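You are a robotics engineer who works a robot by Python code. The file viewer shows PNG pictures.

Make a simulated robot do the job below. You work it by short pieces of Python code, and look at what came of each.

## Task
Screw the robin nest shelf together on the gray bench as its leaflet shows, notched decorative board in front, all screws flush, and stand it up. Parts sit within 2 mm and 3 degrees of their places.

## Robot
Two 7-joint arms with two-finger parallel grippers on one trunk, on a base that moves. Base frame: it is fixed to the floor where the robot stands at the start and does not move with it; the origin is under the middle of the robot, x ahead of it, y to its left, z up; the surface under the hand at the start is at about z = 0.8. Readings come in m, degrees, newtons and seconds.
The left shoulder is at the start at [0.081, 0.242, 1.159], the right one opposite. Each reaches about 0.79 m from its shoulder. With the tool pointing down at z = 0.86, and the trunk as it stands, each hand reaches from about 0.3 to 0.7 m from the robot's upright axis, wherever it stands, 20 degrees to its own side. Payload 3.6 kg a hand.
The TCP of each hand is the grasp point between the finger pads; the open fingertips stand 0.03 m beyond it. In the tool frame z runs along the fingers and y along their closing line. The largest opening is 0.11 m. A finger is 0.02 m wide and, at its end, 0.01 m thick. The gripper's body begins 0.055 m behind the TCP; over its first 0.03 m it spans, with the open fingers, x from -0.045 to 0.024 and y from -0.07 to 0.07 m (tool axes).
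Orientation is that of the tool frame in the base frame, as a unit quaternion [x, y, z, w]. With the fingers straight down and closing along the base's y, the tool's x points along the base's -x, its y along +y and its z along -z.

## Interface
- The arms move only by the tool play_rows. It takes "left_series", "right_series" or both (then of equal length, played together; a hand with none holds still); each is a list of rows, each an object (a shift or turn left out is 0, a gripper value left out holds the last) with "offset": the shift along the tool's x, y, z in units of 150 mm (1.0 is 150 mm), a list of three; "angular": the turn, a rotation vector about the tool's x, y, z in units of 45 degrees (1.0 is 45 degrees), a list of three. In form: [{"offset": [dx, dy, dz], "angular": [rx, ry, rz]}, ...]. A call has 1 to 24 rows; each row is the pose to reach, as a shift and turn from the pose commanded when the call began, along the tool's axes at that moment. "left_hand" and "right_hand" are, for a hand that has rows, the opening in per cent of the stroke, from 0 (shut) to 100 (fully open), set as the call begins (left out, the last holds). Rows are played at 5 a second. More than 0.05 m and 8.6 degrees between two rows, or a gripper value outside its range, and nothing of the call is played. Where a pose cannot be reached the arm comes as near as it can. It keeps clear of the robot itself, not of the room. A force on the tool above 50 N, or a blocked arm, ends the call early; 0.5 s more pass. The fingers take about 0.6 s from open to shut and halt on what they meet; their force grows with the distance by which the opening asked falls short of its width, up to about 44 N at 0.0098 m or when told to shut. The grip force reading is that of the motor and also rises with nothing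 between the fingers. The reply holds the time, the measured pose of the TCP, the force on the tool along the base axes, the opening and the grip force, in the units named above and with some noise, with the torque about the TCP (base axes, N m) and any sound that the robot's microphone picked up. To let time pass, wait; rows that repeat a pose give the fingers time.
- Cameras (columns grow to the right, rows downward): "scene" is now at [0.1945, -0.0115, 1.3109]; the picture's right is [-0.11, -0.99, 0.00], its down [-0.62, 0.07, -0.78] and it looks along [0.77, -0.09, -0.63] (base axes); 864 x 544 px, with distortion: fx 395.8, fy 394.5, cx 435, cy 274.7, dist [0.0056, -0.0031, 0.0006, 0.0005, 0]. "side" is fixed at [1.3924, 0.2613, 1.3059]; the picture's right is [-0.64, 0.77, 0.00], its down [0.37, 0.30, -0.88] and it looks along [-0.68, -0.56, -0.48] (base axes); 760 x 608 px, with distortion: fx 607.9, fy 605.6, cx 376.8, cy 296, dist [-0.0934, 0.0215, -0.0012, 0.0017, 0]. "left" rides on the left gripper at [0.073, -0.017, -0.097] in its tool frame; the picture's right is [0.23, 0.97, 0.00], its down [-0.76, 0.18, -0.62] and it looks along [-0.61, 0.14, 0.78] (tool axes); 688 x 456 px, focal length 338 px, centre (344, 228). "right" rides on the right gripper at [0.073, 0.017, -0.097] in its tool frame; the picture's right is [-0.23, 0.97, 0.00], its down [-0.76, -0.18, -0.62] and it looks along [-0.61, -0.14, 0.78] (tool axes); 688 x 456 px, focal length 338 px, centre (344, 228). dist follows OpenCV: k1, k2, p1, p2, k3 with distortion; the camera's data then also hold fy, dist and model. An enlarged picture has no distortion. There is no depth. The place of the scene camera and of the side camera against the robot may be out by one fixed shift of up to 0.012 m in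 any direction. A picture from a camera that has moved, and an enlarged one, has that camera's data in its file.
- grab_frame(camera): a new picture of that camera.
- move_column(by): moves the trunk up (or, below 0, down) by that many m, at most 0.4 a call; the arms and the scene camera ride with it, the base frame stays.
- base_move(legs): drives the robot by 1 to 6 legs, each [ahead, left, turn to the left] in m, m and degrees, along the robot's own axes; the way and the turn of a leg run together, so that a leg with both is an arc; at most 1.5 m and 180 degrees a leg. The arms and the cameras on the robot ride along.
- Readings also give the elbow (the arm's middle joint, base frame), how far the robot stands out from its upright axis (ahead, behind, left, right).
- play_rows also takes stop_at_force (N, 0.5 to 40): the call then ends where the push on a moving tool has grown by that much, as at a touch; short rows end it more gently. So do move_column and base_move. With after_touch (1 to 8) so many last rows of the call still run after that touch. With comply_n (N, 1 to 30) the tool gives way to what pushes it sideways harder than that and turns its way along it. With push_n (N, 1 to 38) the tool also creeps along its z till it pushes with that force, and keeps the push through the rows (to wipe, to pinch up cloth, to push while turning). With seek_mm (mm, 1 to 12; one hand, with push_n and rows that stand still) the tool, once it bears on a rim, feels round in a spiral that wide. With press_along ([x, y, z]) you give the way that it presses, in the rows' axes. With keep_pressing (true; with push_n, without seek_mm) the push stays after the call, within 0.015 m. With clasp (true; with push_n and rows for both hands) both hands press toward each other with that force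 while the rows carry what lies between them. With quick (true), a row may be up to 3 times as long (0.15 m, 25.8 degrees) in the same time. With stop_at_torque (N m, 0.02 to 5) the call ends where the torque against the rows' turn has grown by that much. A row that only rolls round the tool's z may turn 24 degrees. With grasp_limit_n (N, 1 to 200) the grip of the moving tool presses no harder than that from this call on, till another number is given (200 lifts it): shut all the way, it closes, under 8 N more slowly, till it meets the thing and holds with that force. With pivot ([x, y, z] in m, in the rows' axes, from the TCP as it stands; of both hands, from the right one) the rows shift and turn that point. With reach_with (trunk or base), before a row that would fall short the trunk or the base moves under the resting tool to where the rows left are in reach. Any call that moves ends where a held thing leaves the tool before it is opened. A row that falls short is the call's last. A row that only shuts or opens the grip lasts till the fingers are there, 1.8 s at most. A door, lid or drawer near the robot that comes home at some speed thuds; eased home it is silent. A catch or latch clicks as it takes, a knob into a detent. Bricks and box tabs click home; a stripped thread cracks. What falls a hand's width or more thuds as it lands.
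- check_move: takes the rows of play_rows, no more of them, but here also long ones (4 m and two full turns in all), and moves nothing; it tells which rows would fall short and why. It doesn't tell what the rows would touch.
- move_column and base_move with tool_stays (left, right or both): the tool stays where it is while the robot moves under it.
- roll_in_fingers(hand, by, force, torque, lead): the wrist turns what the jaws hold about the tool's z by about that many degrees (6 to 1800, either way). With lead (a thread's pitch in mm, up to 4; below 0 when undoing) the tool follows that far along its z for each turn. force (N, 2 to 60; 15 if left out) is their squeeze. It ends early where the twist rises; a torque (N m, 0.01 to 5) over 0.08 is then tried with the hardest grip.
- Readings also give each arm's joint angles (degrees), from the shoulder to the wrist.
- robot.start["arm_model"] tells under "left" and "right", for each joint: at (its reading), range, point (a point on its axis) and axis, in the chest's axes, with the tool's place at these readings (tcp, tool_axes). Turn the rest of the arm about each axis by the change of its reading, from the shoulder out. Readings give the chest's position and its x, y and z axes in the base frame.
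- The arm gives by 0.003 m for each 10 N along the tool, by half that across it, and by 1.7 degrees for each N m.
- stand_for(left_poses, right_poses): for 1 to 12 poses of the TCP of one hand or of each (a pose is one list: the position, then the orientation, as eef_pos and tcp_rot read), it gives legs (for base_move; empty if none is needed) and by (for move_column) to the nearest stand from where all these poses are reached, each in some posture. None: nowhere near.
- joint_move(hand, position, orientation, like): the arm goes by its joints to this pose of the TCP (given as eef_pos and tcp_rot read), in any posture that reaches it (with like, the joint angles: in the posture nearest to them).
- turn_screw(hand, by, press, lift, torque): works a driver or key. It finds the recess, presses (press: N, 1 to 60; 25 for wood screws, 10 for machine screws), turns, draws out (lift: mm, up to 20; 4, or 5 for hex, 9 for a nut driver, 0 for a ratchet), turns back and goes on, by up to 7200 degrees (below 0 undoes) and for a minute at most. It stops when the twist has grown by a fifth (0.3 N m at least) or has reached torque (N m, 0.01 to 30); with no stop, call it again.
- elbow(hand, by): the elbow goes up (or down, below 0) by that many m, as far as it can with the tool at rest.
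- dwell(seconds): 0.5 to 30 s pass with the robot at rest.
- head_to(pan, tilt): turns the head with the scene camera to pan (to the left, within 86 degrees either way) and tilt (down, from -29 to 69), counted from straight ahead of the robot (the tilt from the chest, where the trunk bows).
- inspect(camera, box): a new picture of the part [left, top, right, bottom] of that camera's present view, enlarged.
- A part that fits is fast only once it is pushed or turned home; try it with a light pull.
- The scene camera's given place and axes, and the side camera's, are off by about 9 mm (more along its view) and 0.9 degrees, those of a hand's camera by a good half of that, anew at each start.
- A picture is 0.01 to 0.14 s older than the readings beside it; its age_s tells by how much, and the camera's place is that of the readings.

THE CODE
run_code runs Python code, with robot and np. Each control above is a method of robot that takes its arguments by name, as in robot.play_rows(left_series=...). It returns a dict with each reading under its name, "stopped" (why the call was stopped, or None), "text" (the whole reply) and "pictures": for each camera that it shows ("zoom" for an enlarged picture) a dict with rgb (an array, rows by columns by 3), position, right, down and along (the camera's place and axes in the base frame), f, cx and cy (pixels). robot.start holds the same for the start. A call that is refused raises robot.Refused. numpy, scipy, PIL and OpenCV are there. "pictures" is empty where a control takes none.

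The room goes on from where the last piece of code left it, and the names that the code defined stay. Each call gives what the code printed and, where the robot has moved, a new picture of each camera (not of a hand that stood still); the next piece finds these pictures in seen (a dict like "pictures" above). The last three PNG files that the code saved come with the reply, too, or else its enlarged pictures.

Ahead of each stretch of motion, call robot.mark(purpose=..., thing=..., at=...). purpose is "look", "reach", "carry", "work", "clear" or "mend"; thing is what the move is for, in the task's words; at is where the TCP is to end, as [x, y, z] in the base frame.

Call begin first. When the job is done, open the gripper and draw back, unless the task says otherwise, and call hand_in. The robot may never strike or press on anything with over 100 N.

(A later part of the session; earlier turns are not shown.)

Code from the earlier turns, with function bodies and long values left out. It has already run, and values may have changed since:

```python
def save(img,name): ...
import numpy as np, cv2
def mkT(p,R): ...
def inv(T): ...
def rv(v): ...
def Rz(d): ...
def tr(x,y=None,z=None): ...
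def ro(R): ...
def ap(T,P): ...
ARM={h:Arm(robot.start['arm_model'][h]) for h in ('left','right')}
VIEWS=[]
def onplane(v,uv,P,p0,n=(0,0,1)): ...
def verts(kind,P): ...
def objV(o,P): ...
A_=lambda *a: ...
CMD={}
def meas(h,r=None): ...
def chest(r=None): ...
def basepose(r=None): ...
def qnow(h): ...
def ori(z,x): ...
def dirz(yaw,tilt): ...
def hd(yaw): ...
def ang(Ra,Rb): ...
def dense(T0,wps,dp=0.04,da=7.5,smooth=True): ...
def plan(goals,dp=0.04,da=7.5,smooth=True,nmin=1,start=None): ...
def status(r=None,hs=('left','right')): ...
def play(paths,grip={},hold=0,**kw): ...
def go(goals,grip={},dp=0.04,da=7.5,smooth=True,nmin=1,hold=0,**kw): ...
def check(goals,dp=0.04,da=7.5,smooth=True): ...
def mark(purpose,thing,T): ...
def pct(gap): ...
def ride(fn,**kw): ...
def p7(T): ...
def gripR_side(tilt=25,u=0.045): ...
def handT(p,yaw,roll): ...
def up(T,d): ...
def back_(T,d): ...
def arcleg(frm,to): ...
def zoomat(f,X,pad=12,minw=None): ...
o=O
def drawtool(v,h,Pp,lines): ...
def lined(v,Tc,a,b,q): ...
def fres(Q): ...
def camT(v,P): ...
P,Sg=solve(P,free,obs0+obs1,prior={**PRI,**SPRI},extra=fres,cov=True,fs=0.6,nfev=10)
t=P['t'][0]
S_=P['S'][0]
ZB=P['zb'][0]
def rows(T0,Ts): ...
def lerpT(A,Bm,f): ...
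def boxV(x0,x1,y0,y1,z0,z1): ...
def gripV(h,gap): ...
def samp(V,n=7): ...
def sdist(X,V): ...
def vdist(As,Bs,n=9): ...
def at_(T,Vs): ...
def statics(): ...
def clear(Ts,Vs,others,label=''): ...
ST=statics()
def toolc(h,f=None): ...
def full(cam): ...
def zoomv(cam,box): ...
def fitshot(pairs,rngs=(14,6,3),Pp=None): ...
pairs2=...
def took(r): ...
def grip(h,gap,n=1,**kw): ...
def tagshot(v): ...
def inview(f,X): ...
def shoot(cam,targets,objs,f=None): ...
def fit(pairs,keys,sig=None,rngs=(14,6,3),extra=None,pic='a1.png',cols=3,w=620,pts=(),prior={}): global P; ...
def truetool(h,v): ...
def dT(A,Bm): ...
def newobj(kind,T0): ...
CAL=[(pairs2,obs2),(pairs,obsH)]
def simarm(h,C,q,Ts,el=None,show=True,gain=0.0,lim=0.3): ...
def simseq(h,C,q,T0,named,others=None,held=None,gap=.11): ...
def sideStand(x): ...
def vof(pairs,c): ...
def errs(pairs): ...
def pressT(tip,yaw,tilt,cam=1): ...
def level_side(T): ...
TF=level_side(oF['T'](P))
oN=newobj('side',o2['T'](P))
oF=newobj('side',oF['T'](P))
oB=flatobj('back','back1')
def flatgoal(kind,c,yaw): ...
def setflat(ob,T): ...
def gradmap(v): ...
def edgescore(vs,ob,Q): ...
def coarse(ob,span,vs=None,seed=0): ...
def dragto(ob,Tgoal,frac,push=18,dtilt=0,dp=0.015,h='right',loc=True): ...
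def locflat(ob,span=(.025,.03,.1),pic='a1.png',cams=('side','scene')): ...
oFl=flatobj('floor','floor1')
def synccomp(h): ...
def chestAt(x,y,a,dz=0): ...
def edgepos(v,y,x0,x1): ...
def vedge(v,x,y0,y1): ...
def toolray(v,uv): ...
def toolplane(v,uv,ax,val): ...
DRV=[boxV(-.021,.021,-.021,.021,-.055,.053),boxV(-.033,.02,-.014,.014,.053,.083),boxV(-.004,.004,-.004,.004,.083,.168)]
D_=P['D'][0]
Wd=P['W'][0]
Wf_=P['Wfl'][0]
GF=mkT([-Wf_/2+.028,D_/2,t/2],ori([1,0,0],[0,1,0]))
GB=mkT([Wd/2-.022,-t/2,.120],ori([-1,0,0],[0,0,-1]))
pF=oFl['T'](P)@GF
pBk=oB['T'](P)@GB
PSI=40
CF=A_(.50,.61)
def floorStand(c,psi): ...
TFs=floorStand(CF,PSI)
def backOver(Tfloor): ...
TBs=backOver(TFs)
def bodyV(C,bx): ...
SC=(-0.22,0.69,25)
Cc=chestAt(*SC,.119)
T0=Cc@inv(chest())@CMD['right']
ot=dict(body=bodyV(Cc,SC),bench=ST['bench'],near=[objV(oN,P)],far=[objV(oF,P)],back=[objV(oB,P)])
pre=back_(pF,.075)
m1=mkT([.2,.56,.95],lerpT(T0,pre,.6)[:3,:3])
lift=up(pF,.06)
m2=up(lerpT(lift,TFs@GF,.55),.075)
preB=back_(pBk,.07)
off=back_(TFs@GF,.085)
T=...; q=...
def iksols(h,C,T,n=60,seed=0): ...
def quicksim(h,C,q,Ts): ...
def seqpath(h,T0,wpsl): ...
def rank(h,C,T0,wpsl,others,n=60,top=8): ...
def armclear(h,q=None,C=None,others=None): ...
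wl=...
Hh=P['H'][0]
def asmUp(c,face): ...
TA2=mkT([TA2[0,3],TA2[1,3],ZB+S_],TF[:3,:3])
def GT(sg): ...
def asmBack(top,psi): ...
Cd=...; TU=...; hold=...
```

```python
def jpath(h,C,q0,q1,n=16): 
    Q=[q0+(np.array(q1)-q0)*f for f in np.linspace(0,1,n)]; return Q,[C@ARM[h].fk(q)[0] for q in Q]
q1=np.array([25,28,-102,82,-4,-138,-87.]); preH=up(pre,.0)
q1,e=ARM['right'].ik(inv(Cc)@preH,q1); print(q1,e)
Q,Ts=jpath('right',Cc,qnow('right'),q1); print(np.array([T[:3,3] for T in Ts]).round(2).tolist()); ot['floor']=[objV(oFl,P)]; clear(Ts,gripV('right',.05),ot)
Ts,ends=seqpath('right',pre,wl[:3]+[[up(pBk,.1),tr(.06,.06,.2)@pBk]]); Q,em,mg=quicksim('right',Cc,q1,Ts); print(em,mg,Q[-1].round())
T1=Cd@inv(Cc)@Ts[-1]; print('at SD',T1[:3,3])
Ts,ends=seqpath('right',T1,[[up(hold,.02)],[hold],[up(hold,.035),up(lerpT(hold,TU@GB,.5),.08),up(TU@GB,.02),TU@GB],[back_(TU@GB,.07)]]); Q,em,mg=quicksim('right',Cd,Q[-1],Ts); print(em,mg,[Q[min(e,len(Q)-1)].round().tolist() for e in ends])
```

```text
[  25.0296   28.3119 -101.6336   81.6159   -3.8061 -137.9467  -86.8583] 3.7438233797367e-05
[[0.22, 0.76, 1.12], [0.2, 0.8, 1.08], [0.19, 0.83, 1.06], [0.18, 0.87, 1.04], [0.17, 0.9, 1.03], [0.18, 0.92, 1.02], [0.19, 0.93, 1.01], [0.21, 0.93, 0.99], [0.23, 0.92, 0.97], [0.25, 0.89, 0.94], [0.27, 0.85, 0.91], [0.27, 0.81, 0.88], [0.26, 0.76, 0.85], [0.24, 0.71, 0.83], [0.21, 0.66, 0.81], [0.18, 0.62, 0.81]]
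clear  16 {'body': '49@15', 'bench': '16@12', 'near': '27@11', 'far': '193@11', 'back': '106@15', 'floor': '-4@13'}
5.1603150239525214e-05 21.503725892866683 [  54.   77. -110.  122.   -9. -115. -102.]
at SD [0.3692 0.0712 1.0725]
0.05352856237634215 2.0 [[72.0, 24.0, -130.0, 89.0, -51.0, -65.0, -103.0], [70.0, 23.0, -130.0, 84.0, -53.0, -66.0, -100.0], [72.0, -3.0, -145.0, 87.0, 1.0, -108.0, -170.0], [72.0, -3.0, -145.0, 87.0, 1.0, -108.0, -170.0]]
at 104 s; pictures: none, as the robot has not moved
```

```python
GB=mkT([Wd/2-.022,-t/2,.105],ori([-1,0,0],[0,0,1])); pBk=oB['T'](P)@GB; preB=back_(pBk,.07); hold=TBs@GB
wl=[[pF],[lift,m2,up(TFs@GF,.02),TFs@GF],[off,tr(-.02,0,.07)@lerpT(off,preB,.6),tr(-.01,0,.02)@preB,preB,pBk],[up(pBk,.1),tr(.06,.12,.2)@pBk]]
preH=tr(0,-.02,.15)@pre; q1h,e=ARM['right'].ik(inv(Cc)@preH,q1); print(q1h,e)
Q,Ts=jpath('right',Cc,qnow('right'),q1h); print(np.array([T[:3,3] for T in Ts]).round(2).tolist()); clear(Ts,gripV('right',.05),ot)
Ts,ends=seqpath('right',preH,[[pre]]+wl); Q,em,mg=quicksim('right',Cc,q1h,Ts); print(em,mg,[Q[min(e,len(Q)-1)].round().tolist() for e in ends])
T1=Cd@inv(Cc)@Ts[-1]; print('at SD',T1[:3,3])
Ts,ends=seqpath('right',T1,[[up(hold,.02)],[hold],[up(hold,.035),up(lerpT(hold,TU@GB,.5),.08),up(TU@GB,.02),TU@GB],[back_(TU@GB,.07)]]); Q,em,mg=quicksim('right',Cd,Q[-1],Ts); print(em,mg,[Q[min(e,len(Q)-1)].round().tolist() for e in ends])
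```

```text
[  28.8056   45.6607  -97.8904  121.4959   -0.8071 -151.1692 -100.2771] 6.112575674823847e-07
[[0.22, 0.76, 1.12], [0.19, 0.8, 1.09], [0.17, 0.83, 1.07], [0.14, 0.85, 1.06], [0.13, 0.88, 1.06], [0.13, 0.89, 1.07], [0.14, 0.9, 1.07], [0.15, 0.9, 1.07], [0.18, 0.88, 1.06], [0.2, 0.86, 1.05], [0.22, 0.82, 1.02], [0.23, 0.78, 1.0], [0.23, 0.73, 0.98], [0.22, 0.68, 0.96], [0.2, 0.63, 0.96], [0.18, 0.6, 0.96]]
clear  16 {'body': '-40@15', 'bench': '136@13', 'near': '98@12', 'far': '257@12', 'back': '136@15', 'floor': '101@14'}
5.142209701793623e-05 15.565783136561521 [[25.0, 28.0, -102.0, 82.0, -4.0, -138.0, -87.0], [35.0, 29.0, -106.0, 76.0, -2.0, -127.0, -89.0], [55.0, 49.0, -111.0, 60.0, -70.0, -67.0, 17.0], [10.0, 53.0, -81.0, 79.0, -29.0, -109.0, 95.0], [26.0, 65.0, -72.0, 122.0, -13.0, -111.0, 58.0]]
at SD [0.4074 0.1357 1.0738]
5.749719423232249e-05 22.201404125670734 [[56.0, 31.0, -105.0, 90.0, -66.0, -47.0, 62.0], [54.0, 29.0, -105.0, 86.0, -69.0, -48.0, 66.0], [49.0, 11.0, -121.0, 73.0, -38.0, -81.0, -22.0], [45.0, 18.0, -122.0, 85.0, -40.0, -89.0, -24.0]]
at 104 s; pictures: none, as the robot has not moved
```

```python
v=dict(pairs2[2][0]); v.update(f=338.2,cx=344,cy=228)
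print('dark thing',onplane(v,[(262,247),(285,275)],P,0)); print('far bench legs',onplane(v,[(478,122),(520,85),(505,55)],P,0))
v=dict(VIEWS[-1]); v=dict([x for x,_ in CAL[4][0] if x['cam']=='left'][0]); v.update(f=338.2,cx=344,cy=228); print('legs',onplane(v,[(38,172),(170,205),(35,250)],P,0))
save(cv2.resize(full('left')['rgb'][150:300,0:260],None,fx=3,fy=3),'a1.png'); fl=full('left'); print(onplane(fl,[(68,255)],P,0))
```

```text
dark thing [[-0.98    0.6997  0.    ]
 [-1.3624  0.6939  0.    ]]
far bench legs [[-1.4059 -1.1758  0.    ]
 [-1.3724 -1.6767  0.    ]
 [-0.9424 -1.3382  0.    ]]
legs [[-0.5788  1.7501  0.    ]
 [-0.5555  1.2376  0.    ]
 [-1.0721  1.8318  0.    ]]
[[-1.0177  0.7007  0.    ]]
at 104 s; pictures: a1.png
```

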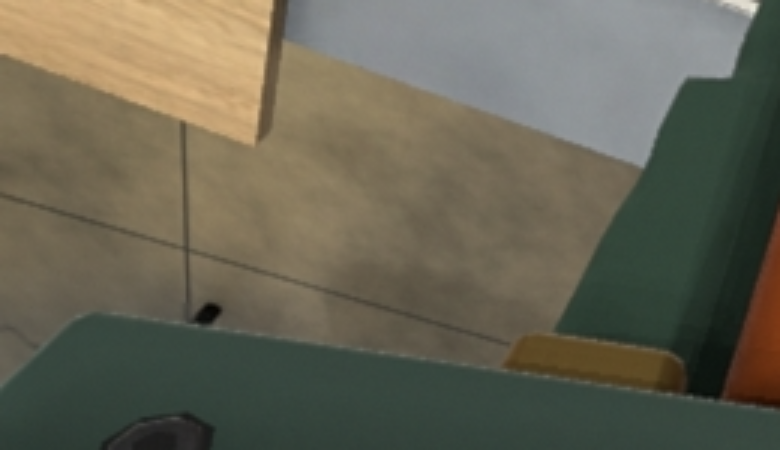

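```python
Lc=tr(*basepose()[:2],0)@ro(Rz(basepose()[2]))@mkT([.42,.27,1.27],ori([0,0,-1],hd(45)))
print(Lc[:3,3]); g={'left':[tr(-.02,0,.018)@CMD['left'],Lc]}; c=check(g)
mark('carry','driver',Lc); r=go(g); status(hs=['left'])
bp=basepose(); m1=(-0.09,0.15,-5)
legs=[arcleg(bp,m1),arcleg(m1,SC)]
mark('reach','floor board',Cc@inv(chest())@CMD['right'])
r=ride(robot.base_move,legs=legs); print(basepose()); status()
r=took(robot.head_to(pan=-32,tilt=45))
```

```text
[ 0.519  -0.2059  1.27  ]
check(6 rows): every row is in reach
 L p=[ 0.516  -0.2067  1.2714] z=[-0.001 -0.003 -1.   ] x=[ 0.972  0.233 -0.001] F=[ 0.7 -0.8 -3.6] M=[-0.02  0.04  0.03] gap=0.0417 gf=43.7 q=[126, 53, -97, 105, 160, -129, -35] err=[-3.  -0.7  1.4] mm 0.16 deg
[-0.2068  0.699  24.6   ]
 L p=[0.0602 1.1162 1.2718] z=[ 0.001 -0.003 -1.   ] x=[ 0.342  0.94  -0.002] F=[-0.3 -0.1 -3. ] M=[-0.01  0.02  0.01] gap=0.0417 gf=43.7 q=[126, 53, -97, 105, 160, -129, -35] err=[-1.  -2.9  1.4] mm 0.16 deg
 R p=[0.2307 0.7713 1.1179] z=[-0.    -0.003 -1.   ] x=[-0.931 -0.365  0.001] F=[-0.2 -1.1  0.6] M=[0.03 0.01 0.01] gap=0.1097 gf=0.2 q=[113, 31, -107, 108, -105, 94, -132] err=[ 0.3 -0.1 -0.2] mm 0.00 deg
at 115 s; pictures: scene, right, left, side
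```

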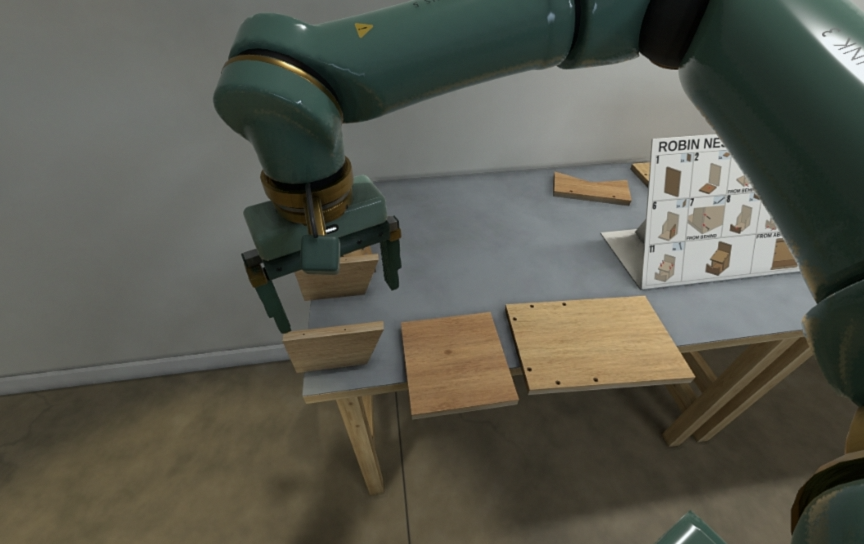

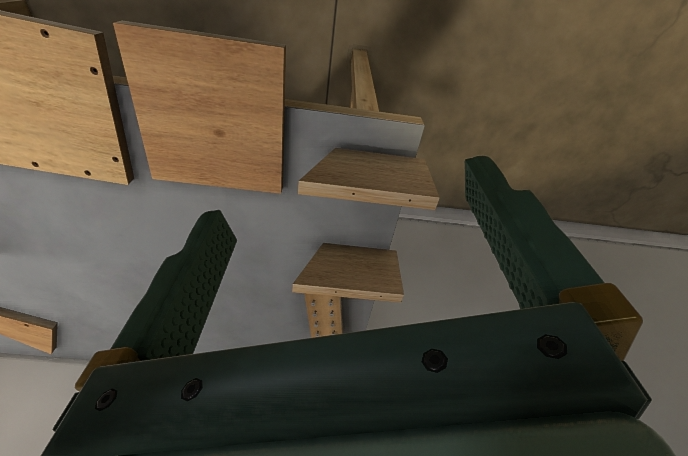

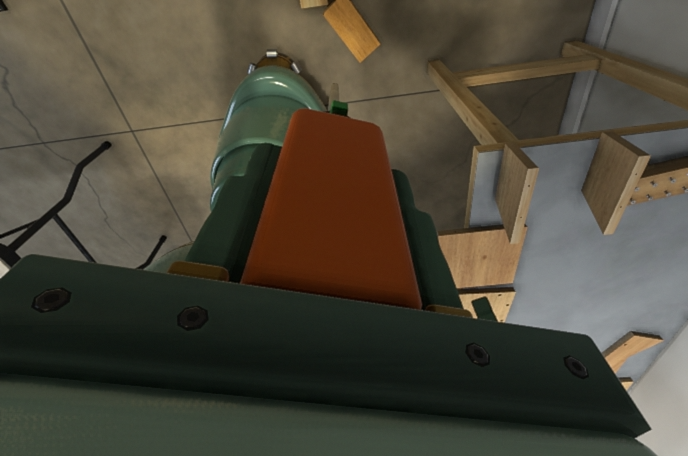

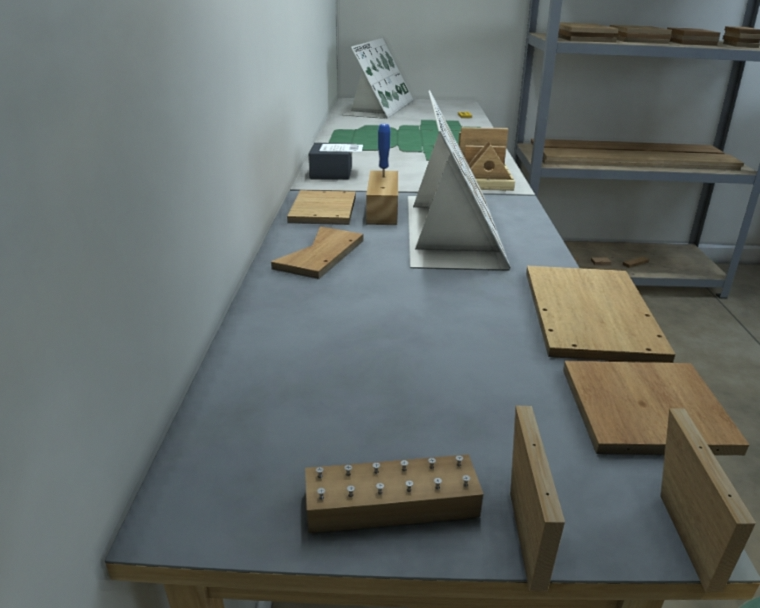

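```python
Cc=chest(); bp=basepose(); ot['body']=bodyV(Cc,bp)
for Ti in (tr(.035,-.08,.12)@pre,tr(.02,-.05,.10)@pre):
    qi,e=ARM['right'].ik(inv(Cc)@Ti,q1); print(qi.round(),e)
    Q,Ts=jpath('right',Cc,qnow('right'),qi); clear(Ts,gripV('right',.11),dict(ot,L=at_(meas('left'),gripV('left',.042)+DRV)))
    pp=plan({'right':[tr(-.003,-.01,.035)@pre,pre,pF]},start={'right':Ti})['right']; clear(pp,gripV('right',.05),ot); Q,em,mg=quicksim('right',Cc,qi,pp); print(em,mg,Q[-1].round())
```

```text
[  30.   55. -103.  117.   -5. -143.  -92.] 3.143321437150342e-07
clear  16 {'body': '2@14', 'bench': '64@13', 'near': '58@11', 'far': '212@12', 'back': '49@15', 'floor': '36@14', 'L': '197@5'}
clear  6 {'body': '-17@0', 'bench': '12@5', 'near': '130@5', 'far': '252@5', 'back': '73@0', 'floor': '16@4'}
1.905572271695373e-05 17.474742286482012 [  33.   30. -106.   79.   -2. -129.  -88.]
[  27.   48. -101.  112.   -4. -145.  -92.] 4.522361010794074e-05
clear  16 {'body': '-18@15', 'bench': '54@13', 'near': '61@12', 'far': '214@12', 'back': '57@15', 'floor': '18@14', 'L': '185@5'}
clear  5 {'body': '8@0', 'bench': '12@4', 'near': '130@4', 'far': '252@4', 'back': '77@4', 'floor': '16@3'}
1.64113856157864e-05 17.777430409138162 [  33.   30. -105.   79.   -3. -129.  -88.]
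at 115 s; pictures: none, as the robot has not moved
```

```python
Ti=tr(.035,-.08,.125)@pre; qi,e=ARM['right'].ik(inv(Cc)@Ti,q1)
def jmove(h,T,like):
    p=p7(T); r=took(robot.joint_move(hand=h,position=p[:3],orientation=p[3:],like=[float(x) for x in like])); CMD[h]=T.copy(); return r
mark('reach','floor board',pF)
r=jmove('right',Ti,qi); status(hs=['right'])
g={'right':[tr(-.003,-.015,.04)@pre,pre]}; c=check({'right':g['right']+[pF]})
if 'every row' in c['text']:
    r=go(g,grip={'right':pct(.05)},dp=.03); status(hs=['right'])
    stat=[oB,oFl,oF,oN,o['blk']]
    pairs=shoot('right',[oFl,oB,oN],stat); ob=fit(pairs,[]); errs(pairs)
```

```text
R p=[0.2134 0.5369 0.9319] z=[1.    0.008 0.001] x=[-0.008  1.    -0.002] F=[ 0.2  0.2 -0.2] M=[0.03 0.   0.04] gap=0.1097 gf=0.0 q=[28, 56, -100, 118, -8, -141, -95] err=[-0.8  0.   0. ] mm 0.14 deg
check(6 rows): every row is in reach
 R p=[0.1801 0.6182 0.805 ] z=[1.    0.009 0.004] x=[-0.009  1.    -0.001] F=[-0.3 -0.2  0.1] M=[0.04 0.02 0.  ] gap=0.0498 gf=0.1 q=[22, 29, -99, 82, -8, -138, -88] err=[ 0.9  1.3 -1.9] mm 0.24 deg
ri:155/0.24 ri:102/0.21
  shot42_right [-1.1 -0.6 -0.9  1.1  0.2 -1.3] +- [0.2 0.5 1.1 1.9 0.7 0.9]
R true-cmd dp [ 0.15  0.3  -3.19] mm, dr [-0.09 -0.42 -0.04] deg | true-read dp [-0.79 -1.03 -1.29] mm, dr [-0.02 -0.19 -0.04] deg
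at 121 s; pictures: scene, right, side, a1.png
```

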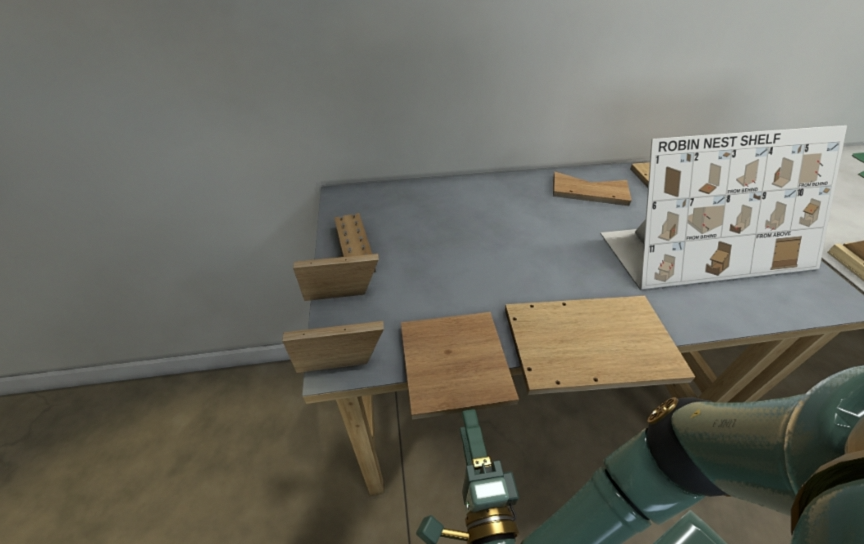

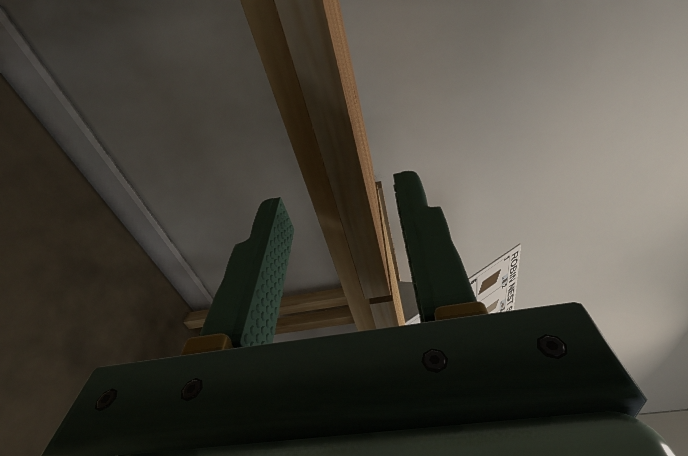

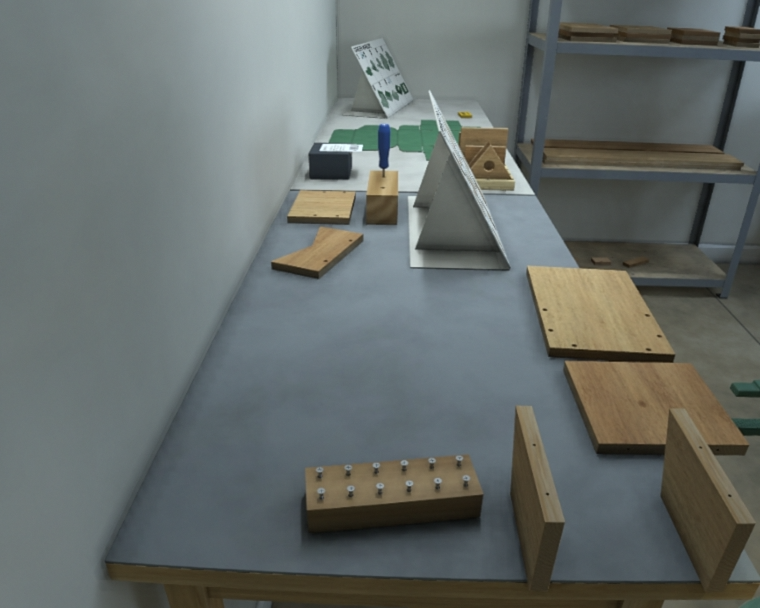

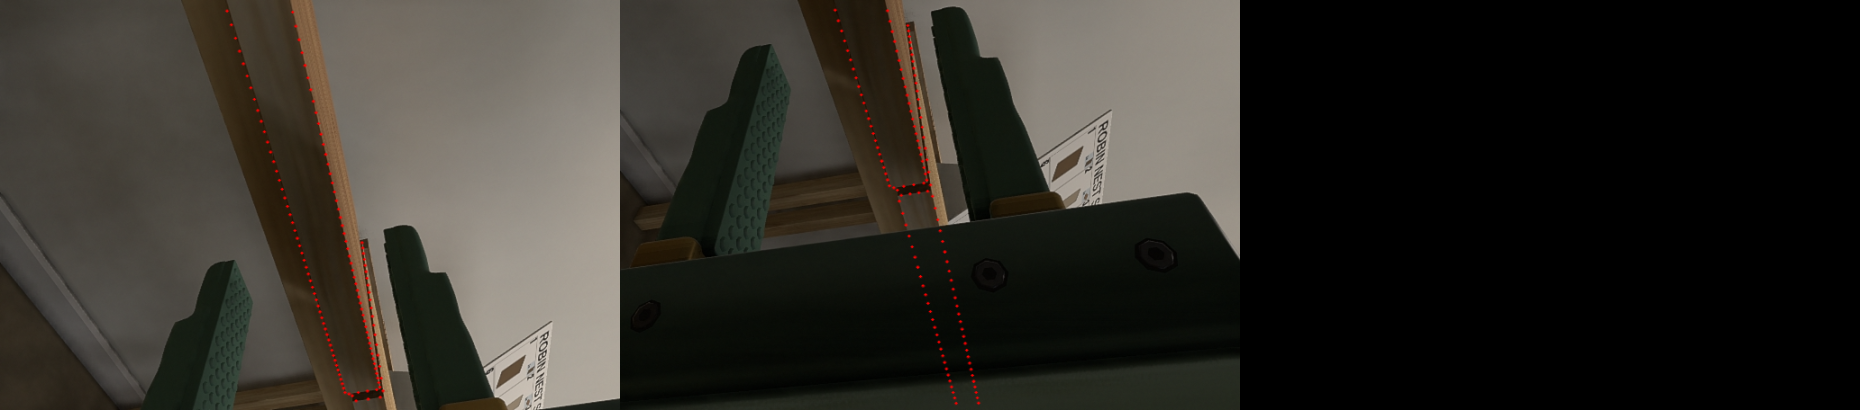

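```python
c1=tr(0,0,.0028)@pF
mark('reach','floor board',pF); r=go({'right':c1},dp=.02); status(hs=['right'])
r=grip('right',0); status(hs=['right'])
lift=up(CMD['right'],.05); m2=up(lerpT(lift,TFs@GF,.55),.075); g={'right':[lift,m2,up(TFs@GF,.03),up(TFs@GF,.010)]}
pp=plan(g,dp=.03,da=6); clear(pp['right'],gripV('right',.02)+[ap(inv(GF),verts('floor',P))],{k:ot[k] for k in ('bench','near','far','back')}); c=check(g)
```

```text
R p=[0.2556 0.619  0.81  ] z=[1.    0.009 0.001] x=[-0.009  1.    -0.   ] F=[-0.3  0.2  1.3] M=[ 0.01 -0.04  0.  ] gap=0.0498 gf=0.0 q=[31, 31, -102, 79, -6, -127, -92] err=[1.4 1.5 0.3] mm 0.08 deg
  > left_mean force: [-0.08, 0.06, -3.41]
  > right_mean force: [-0.09, -0.08, 0.29]
 R p=[0.2553 0.6187 0.8102] z=[ 1.     0.008 -0.003] x=[-0.008  1.    -0.004] F=[-0.  -0.4 -0.5] M=[ 0.02  0.15 -0.02] gap=0.0175 gf=44.3 q=[31, 31, -102, 80, -6, -127, -92] err=[1.2 1.1 0.5] mm 0.27 deg
clear  19 {'bench': '10@18', 'near': '23@3', 'far': '63@11', 'back': '27@0'}
check(15 rows): every row is in reach
at 124 s; pictures: scene, right, side
```

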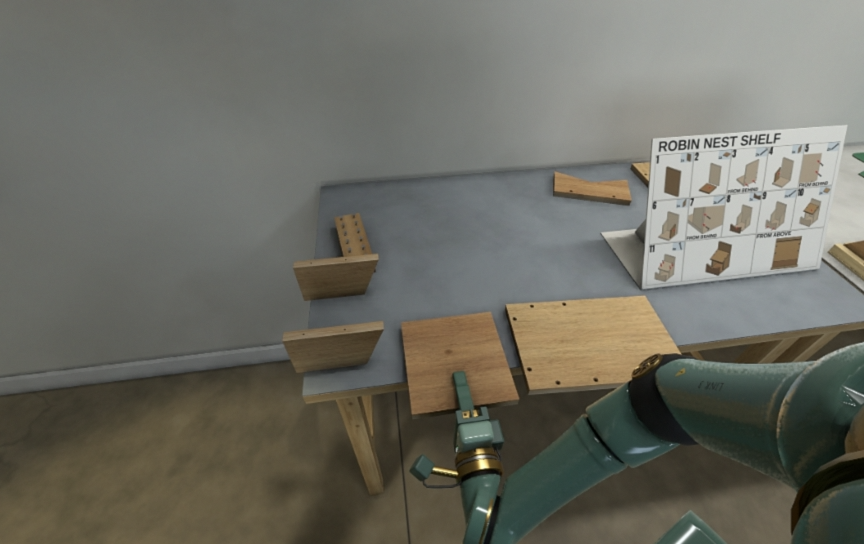

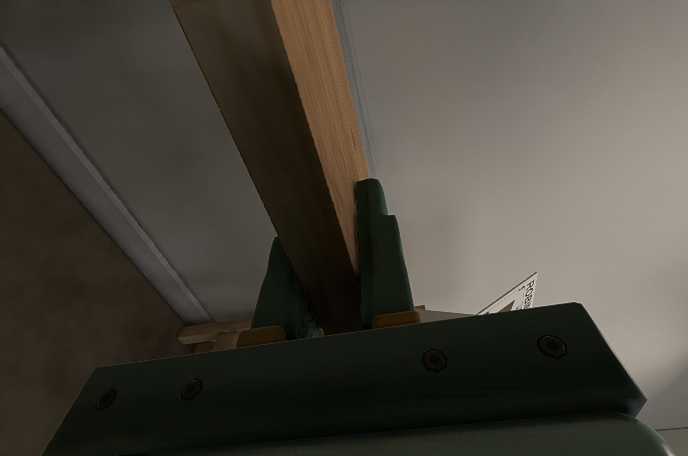

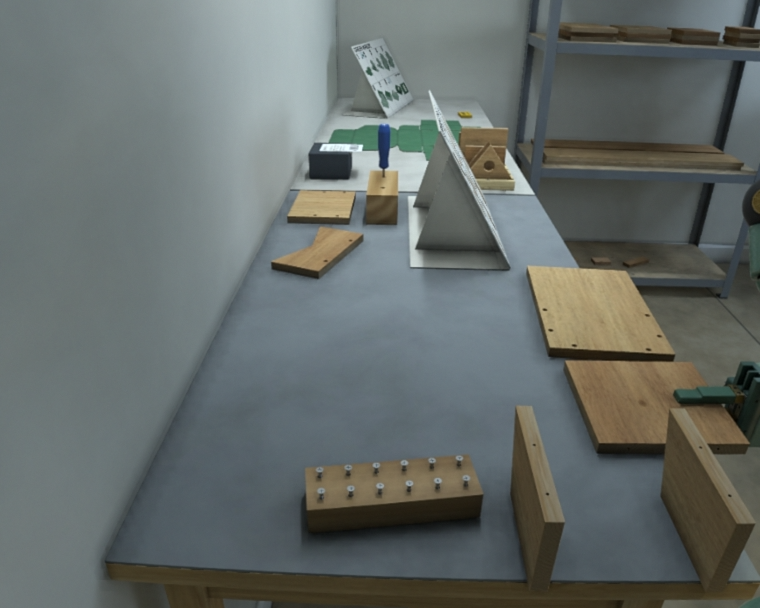

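```python
lift=tr(0,-.02,.06)@CMD['right']; m2=tr(0,-.02,.075)@lerpT(lift,TFs@GF,.55); g={'right':[up(CMD['right'],.025),lift,m2,up(TFs@GF,.03),up(TFs@GF,.010)]}
pp=plan(g,dp=.025,da=6); clear(pp['right'],gripV('right',.02)+[ap(inv(GF),verts('floor',P))],{k:ot[k] for k in ('bench','near','far','back')})
mark('carry','floor board',TFs@GF); r=play(pp); status(hs=['right'])
o3=newobj('floor',up(TFs,.010)); stat=[oB,oF,oN,o['blk'],o['front']]
pairs=shoot('scene',[o3,oF,oB],[o3]+stat)+shoot('side',[o3],[o3]+stat)+shoot('right',[o3],[o3]+stat)
ob=fit(pairs,[o3['key']],rngs=(22,10,3)); errs(pairs)
```

```text
clear  20 {'bench': '10@19', 'near': '46@0', 'far': '68@19', 'back': '25@0'}
 R p=[0.45   0.5685 0.8945] z=[ 0.767  0.641 -0.003] x=[0.004 0.    1.   ] F=[ 0.9 -0.5 -3.6] M=[-0.08  0.15 -0.01] gap=0.0175 gf=44.0 q=[54, 54, -108, 68, -71, -65, 13] err=[-0.7 -0.2 -0.8] mm 0.25 deg
sc:415/0.11 sc:291/0.22 sc:267/0.10 si:432/0.22 ri:198/0.16
  shot43_scene [ 0.9  0.6 -0.3  0.5 -0.3  0.2] +- [0.2 0.2 0.1 0.3 0.2 0.1]
  shot44_right [-0.4  0.3  0.4 -1.  -0.7 -0. ] +- [0.1 0.1 0.1 0.5 0.4 0.7]
  floor_11 [-0.88 -0.03 -3.61  2.29  4.69 -0.74] +- [0.04 0.05 0.05 0.48 0.4  0.4 ]
R true-cmd dp [-1.54 -1.04 -0.74] mm, dr [-0.07  0.2  -0.05] deg | true-read dp [-0.84 -0.86  0.07] mm, dr [-0.07 -0.03  0.06] deg
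at 129 s; pictures: scene, right, side, a1.png
```

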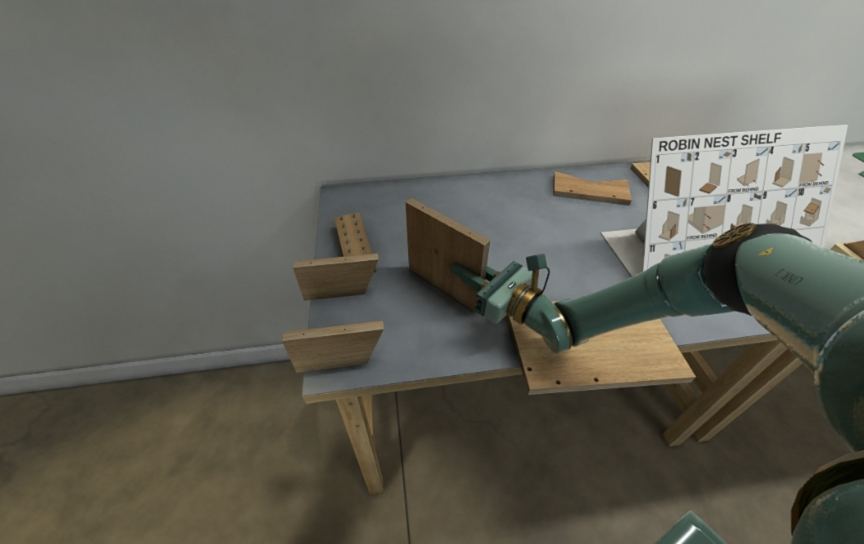

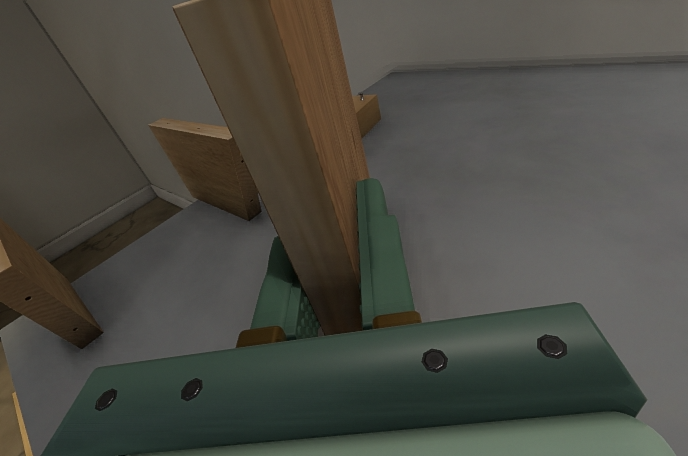

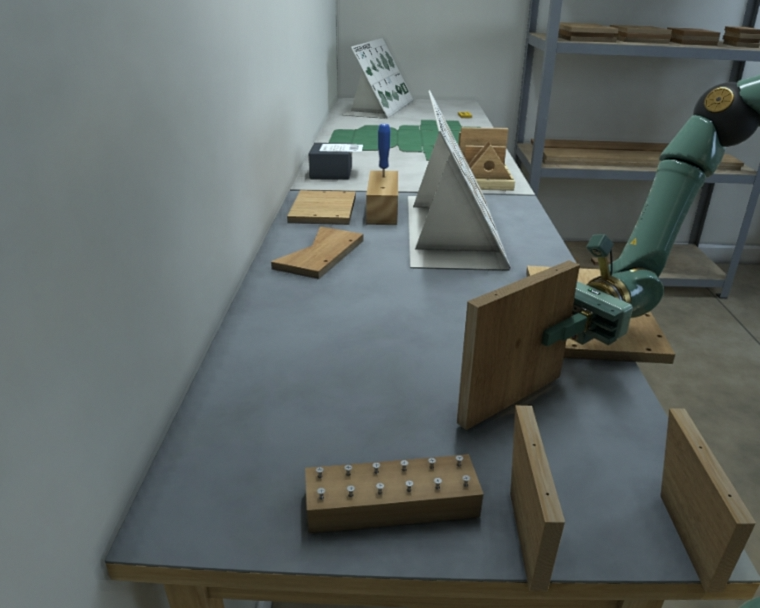

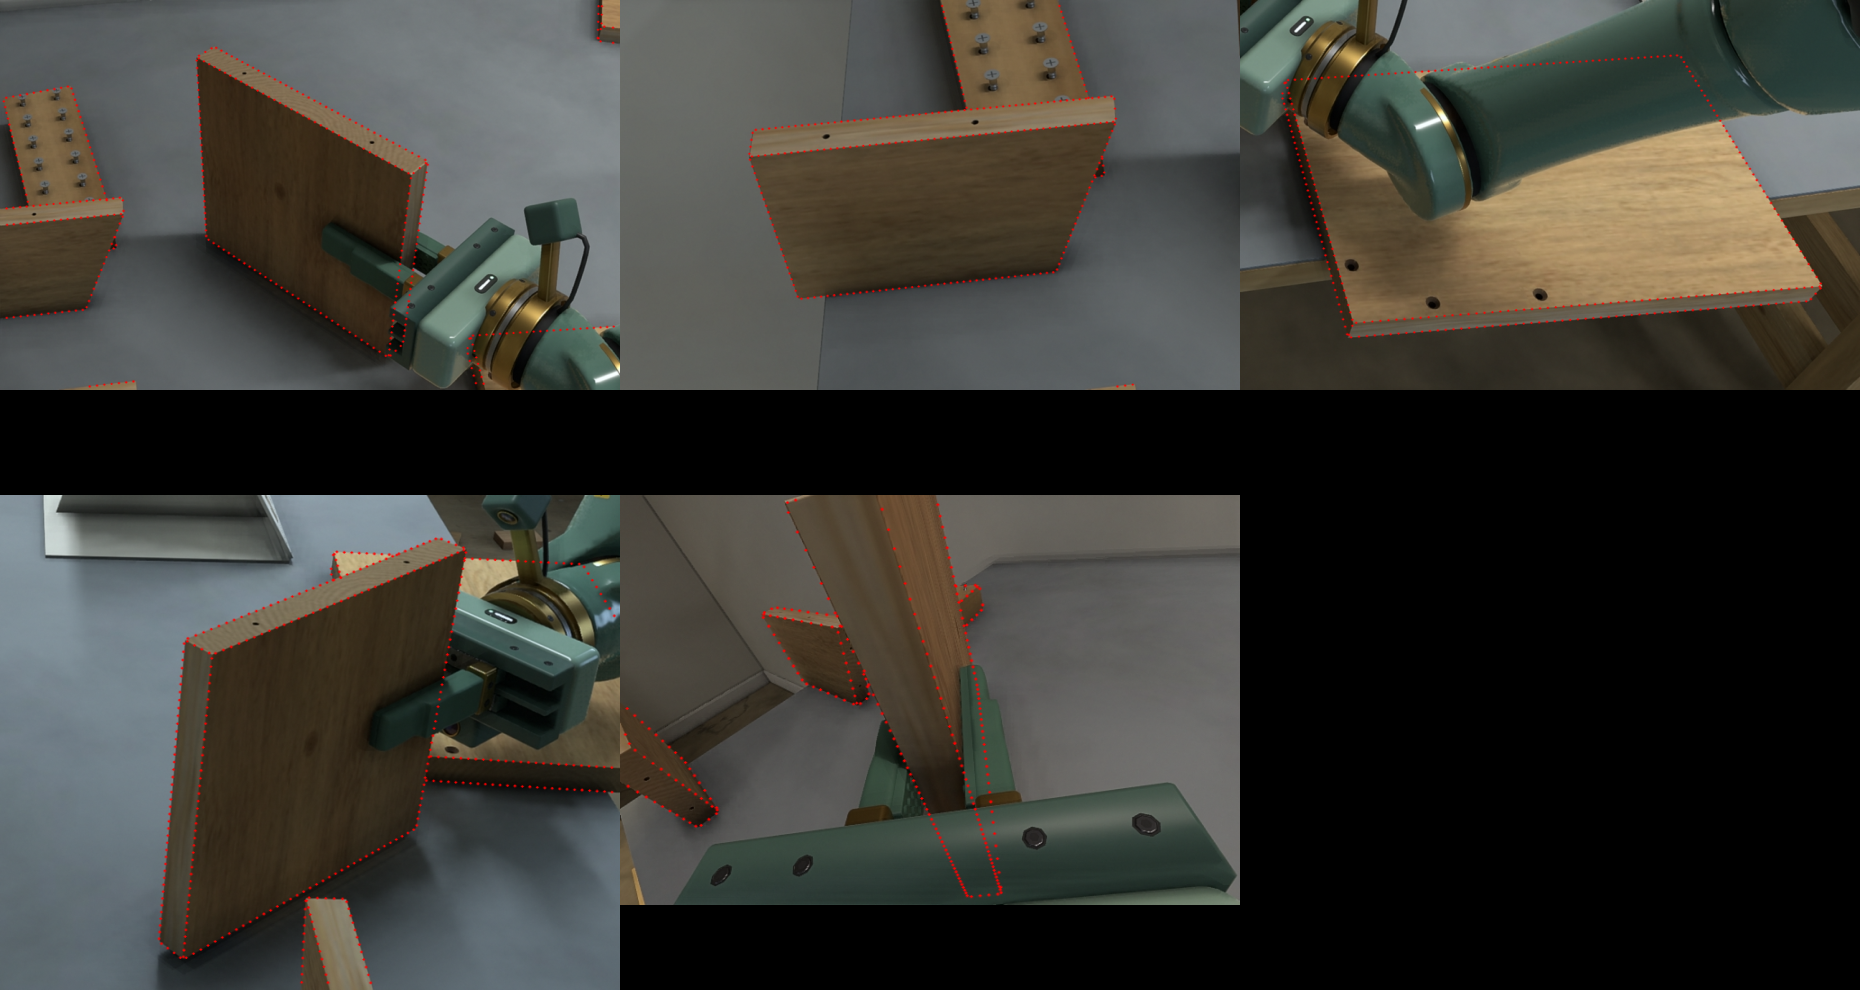

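```python
c1=ro(np.eye(3))@mkT(CMD['right'][:3,3]+[0,0,-.003],rv([-.002,-.004,0])@CMD['right'][:3,:3])
mark('carry','floor board',up(c1,-.004))
r=go({'right':[c1,up(c1,-.008)]},dp=.002,smooth=False,stop_at_force=4.5); status(hs=['right'])
o3=newobj('floor',TFs); pairs=shoot('scene',[o3,oF],[o3]+stat)+shoot('side',[o3],[o3]+stat); ob=fit(pairs,[o3['key']],pic=None)
if abs(P[o3['key']][2])<.001 and np.abs(P[o3['key']][3:5]).max()<.015:
    mark('clear','floor board',back_(CMD['right'],.08)); r=grip('right',.055)
    off=back_(CMD['right'],.075); preB=back_(pBk,.07)
    g={'right':[off,tr(-.03,0,.06)@lerpT(off,preB,.55),tr(-.012,0,.03)@preB,preB]}
    pp=plan(g,dp=.03); clear(pp['right'],gripV('right',.055),dict(floor=[objV(o3,P)],back=ot['back'],bench=ot['bench'])); q,oo=simarm('right',chest(),qnow('right'),pp['right'],lim=.05); print(min(armclear('right',x[0],None,dict(b=ot['back']))['b'] for x in oo)); c=check({'right':g['right']+[pBk]})
```

```text
STOPPED: stopped in row 6 (right hand): the force on the tool changed by as much as was asked; the commanded pose now lies on the row's line, as far along as the tool got
  > stopped in row 6 (right hand): the force on the tool changed by as much as was asked; the commanded pose now lies on the row's line, as far along as the tool got
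 R p=[0.4514 0.5683 0.8883] z=[ 0.765  0.644 -0.002] x=[-0.002  0.006  1.   ] F=[ 0.5 -0.5 -1. ] M=[-0.16  0.16  0.02] gap=0.0175 gf=44.1 q=[53, 52, -108, 65, -72, -66, 14] err=[0. 0. 0.] mm 0.00 deg
sc:423/0.15 sc:292/0.25 si:450/0.24
  shot45_scene [ 0.9  0.6 -0.3  0.5 -0.3  0.3] +- [0.3 0.2 0.2 0.3 0.3 0.2]
  floor_12 [ 0.18  0.13 -0.54 -1.3  -1.41 -0.31] +- [0.04 0.06 0.06 0.65 0.49 0.46]
  > left_mean force: [0.45, -0.02, -3.39]
  > right_mean force: [-0.29, 0.34, -0.22]
clear  17 {'floor': '17@1', 'back': '0@4', 'bench': '34@2'}
R err 0.000 end [-2, 52, -76, 85, -30, -120, 98] min [-5, 52, -108, 70, -71, -127, 13] max [51, 66, -75, 101, -29, -69, 98] elbow [0.02 0.28 1.06] wrist [-0.    0.42  0.81]
18
check(18 rows): every row is in reach
at 131 s; pictures: scene, right, side, 364_zoom.png, 365_zoom.png, 367_zoom.png
```

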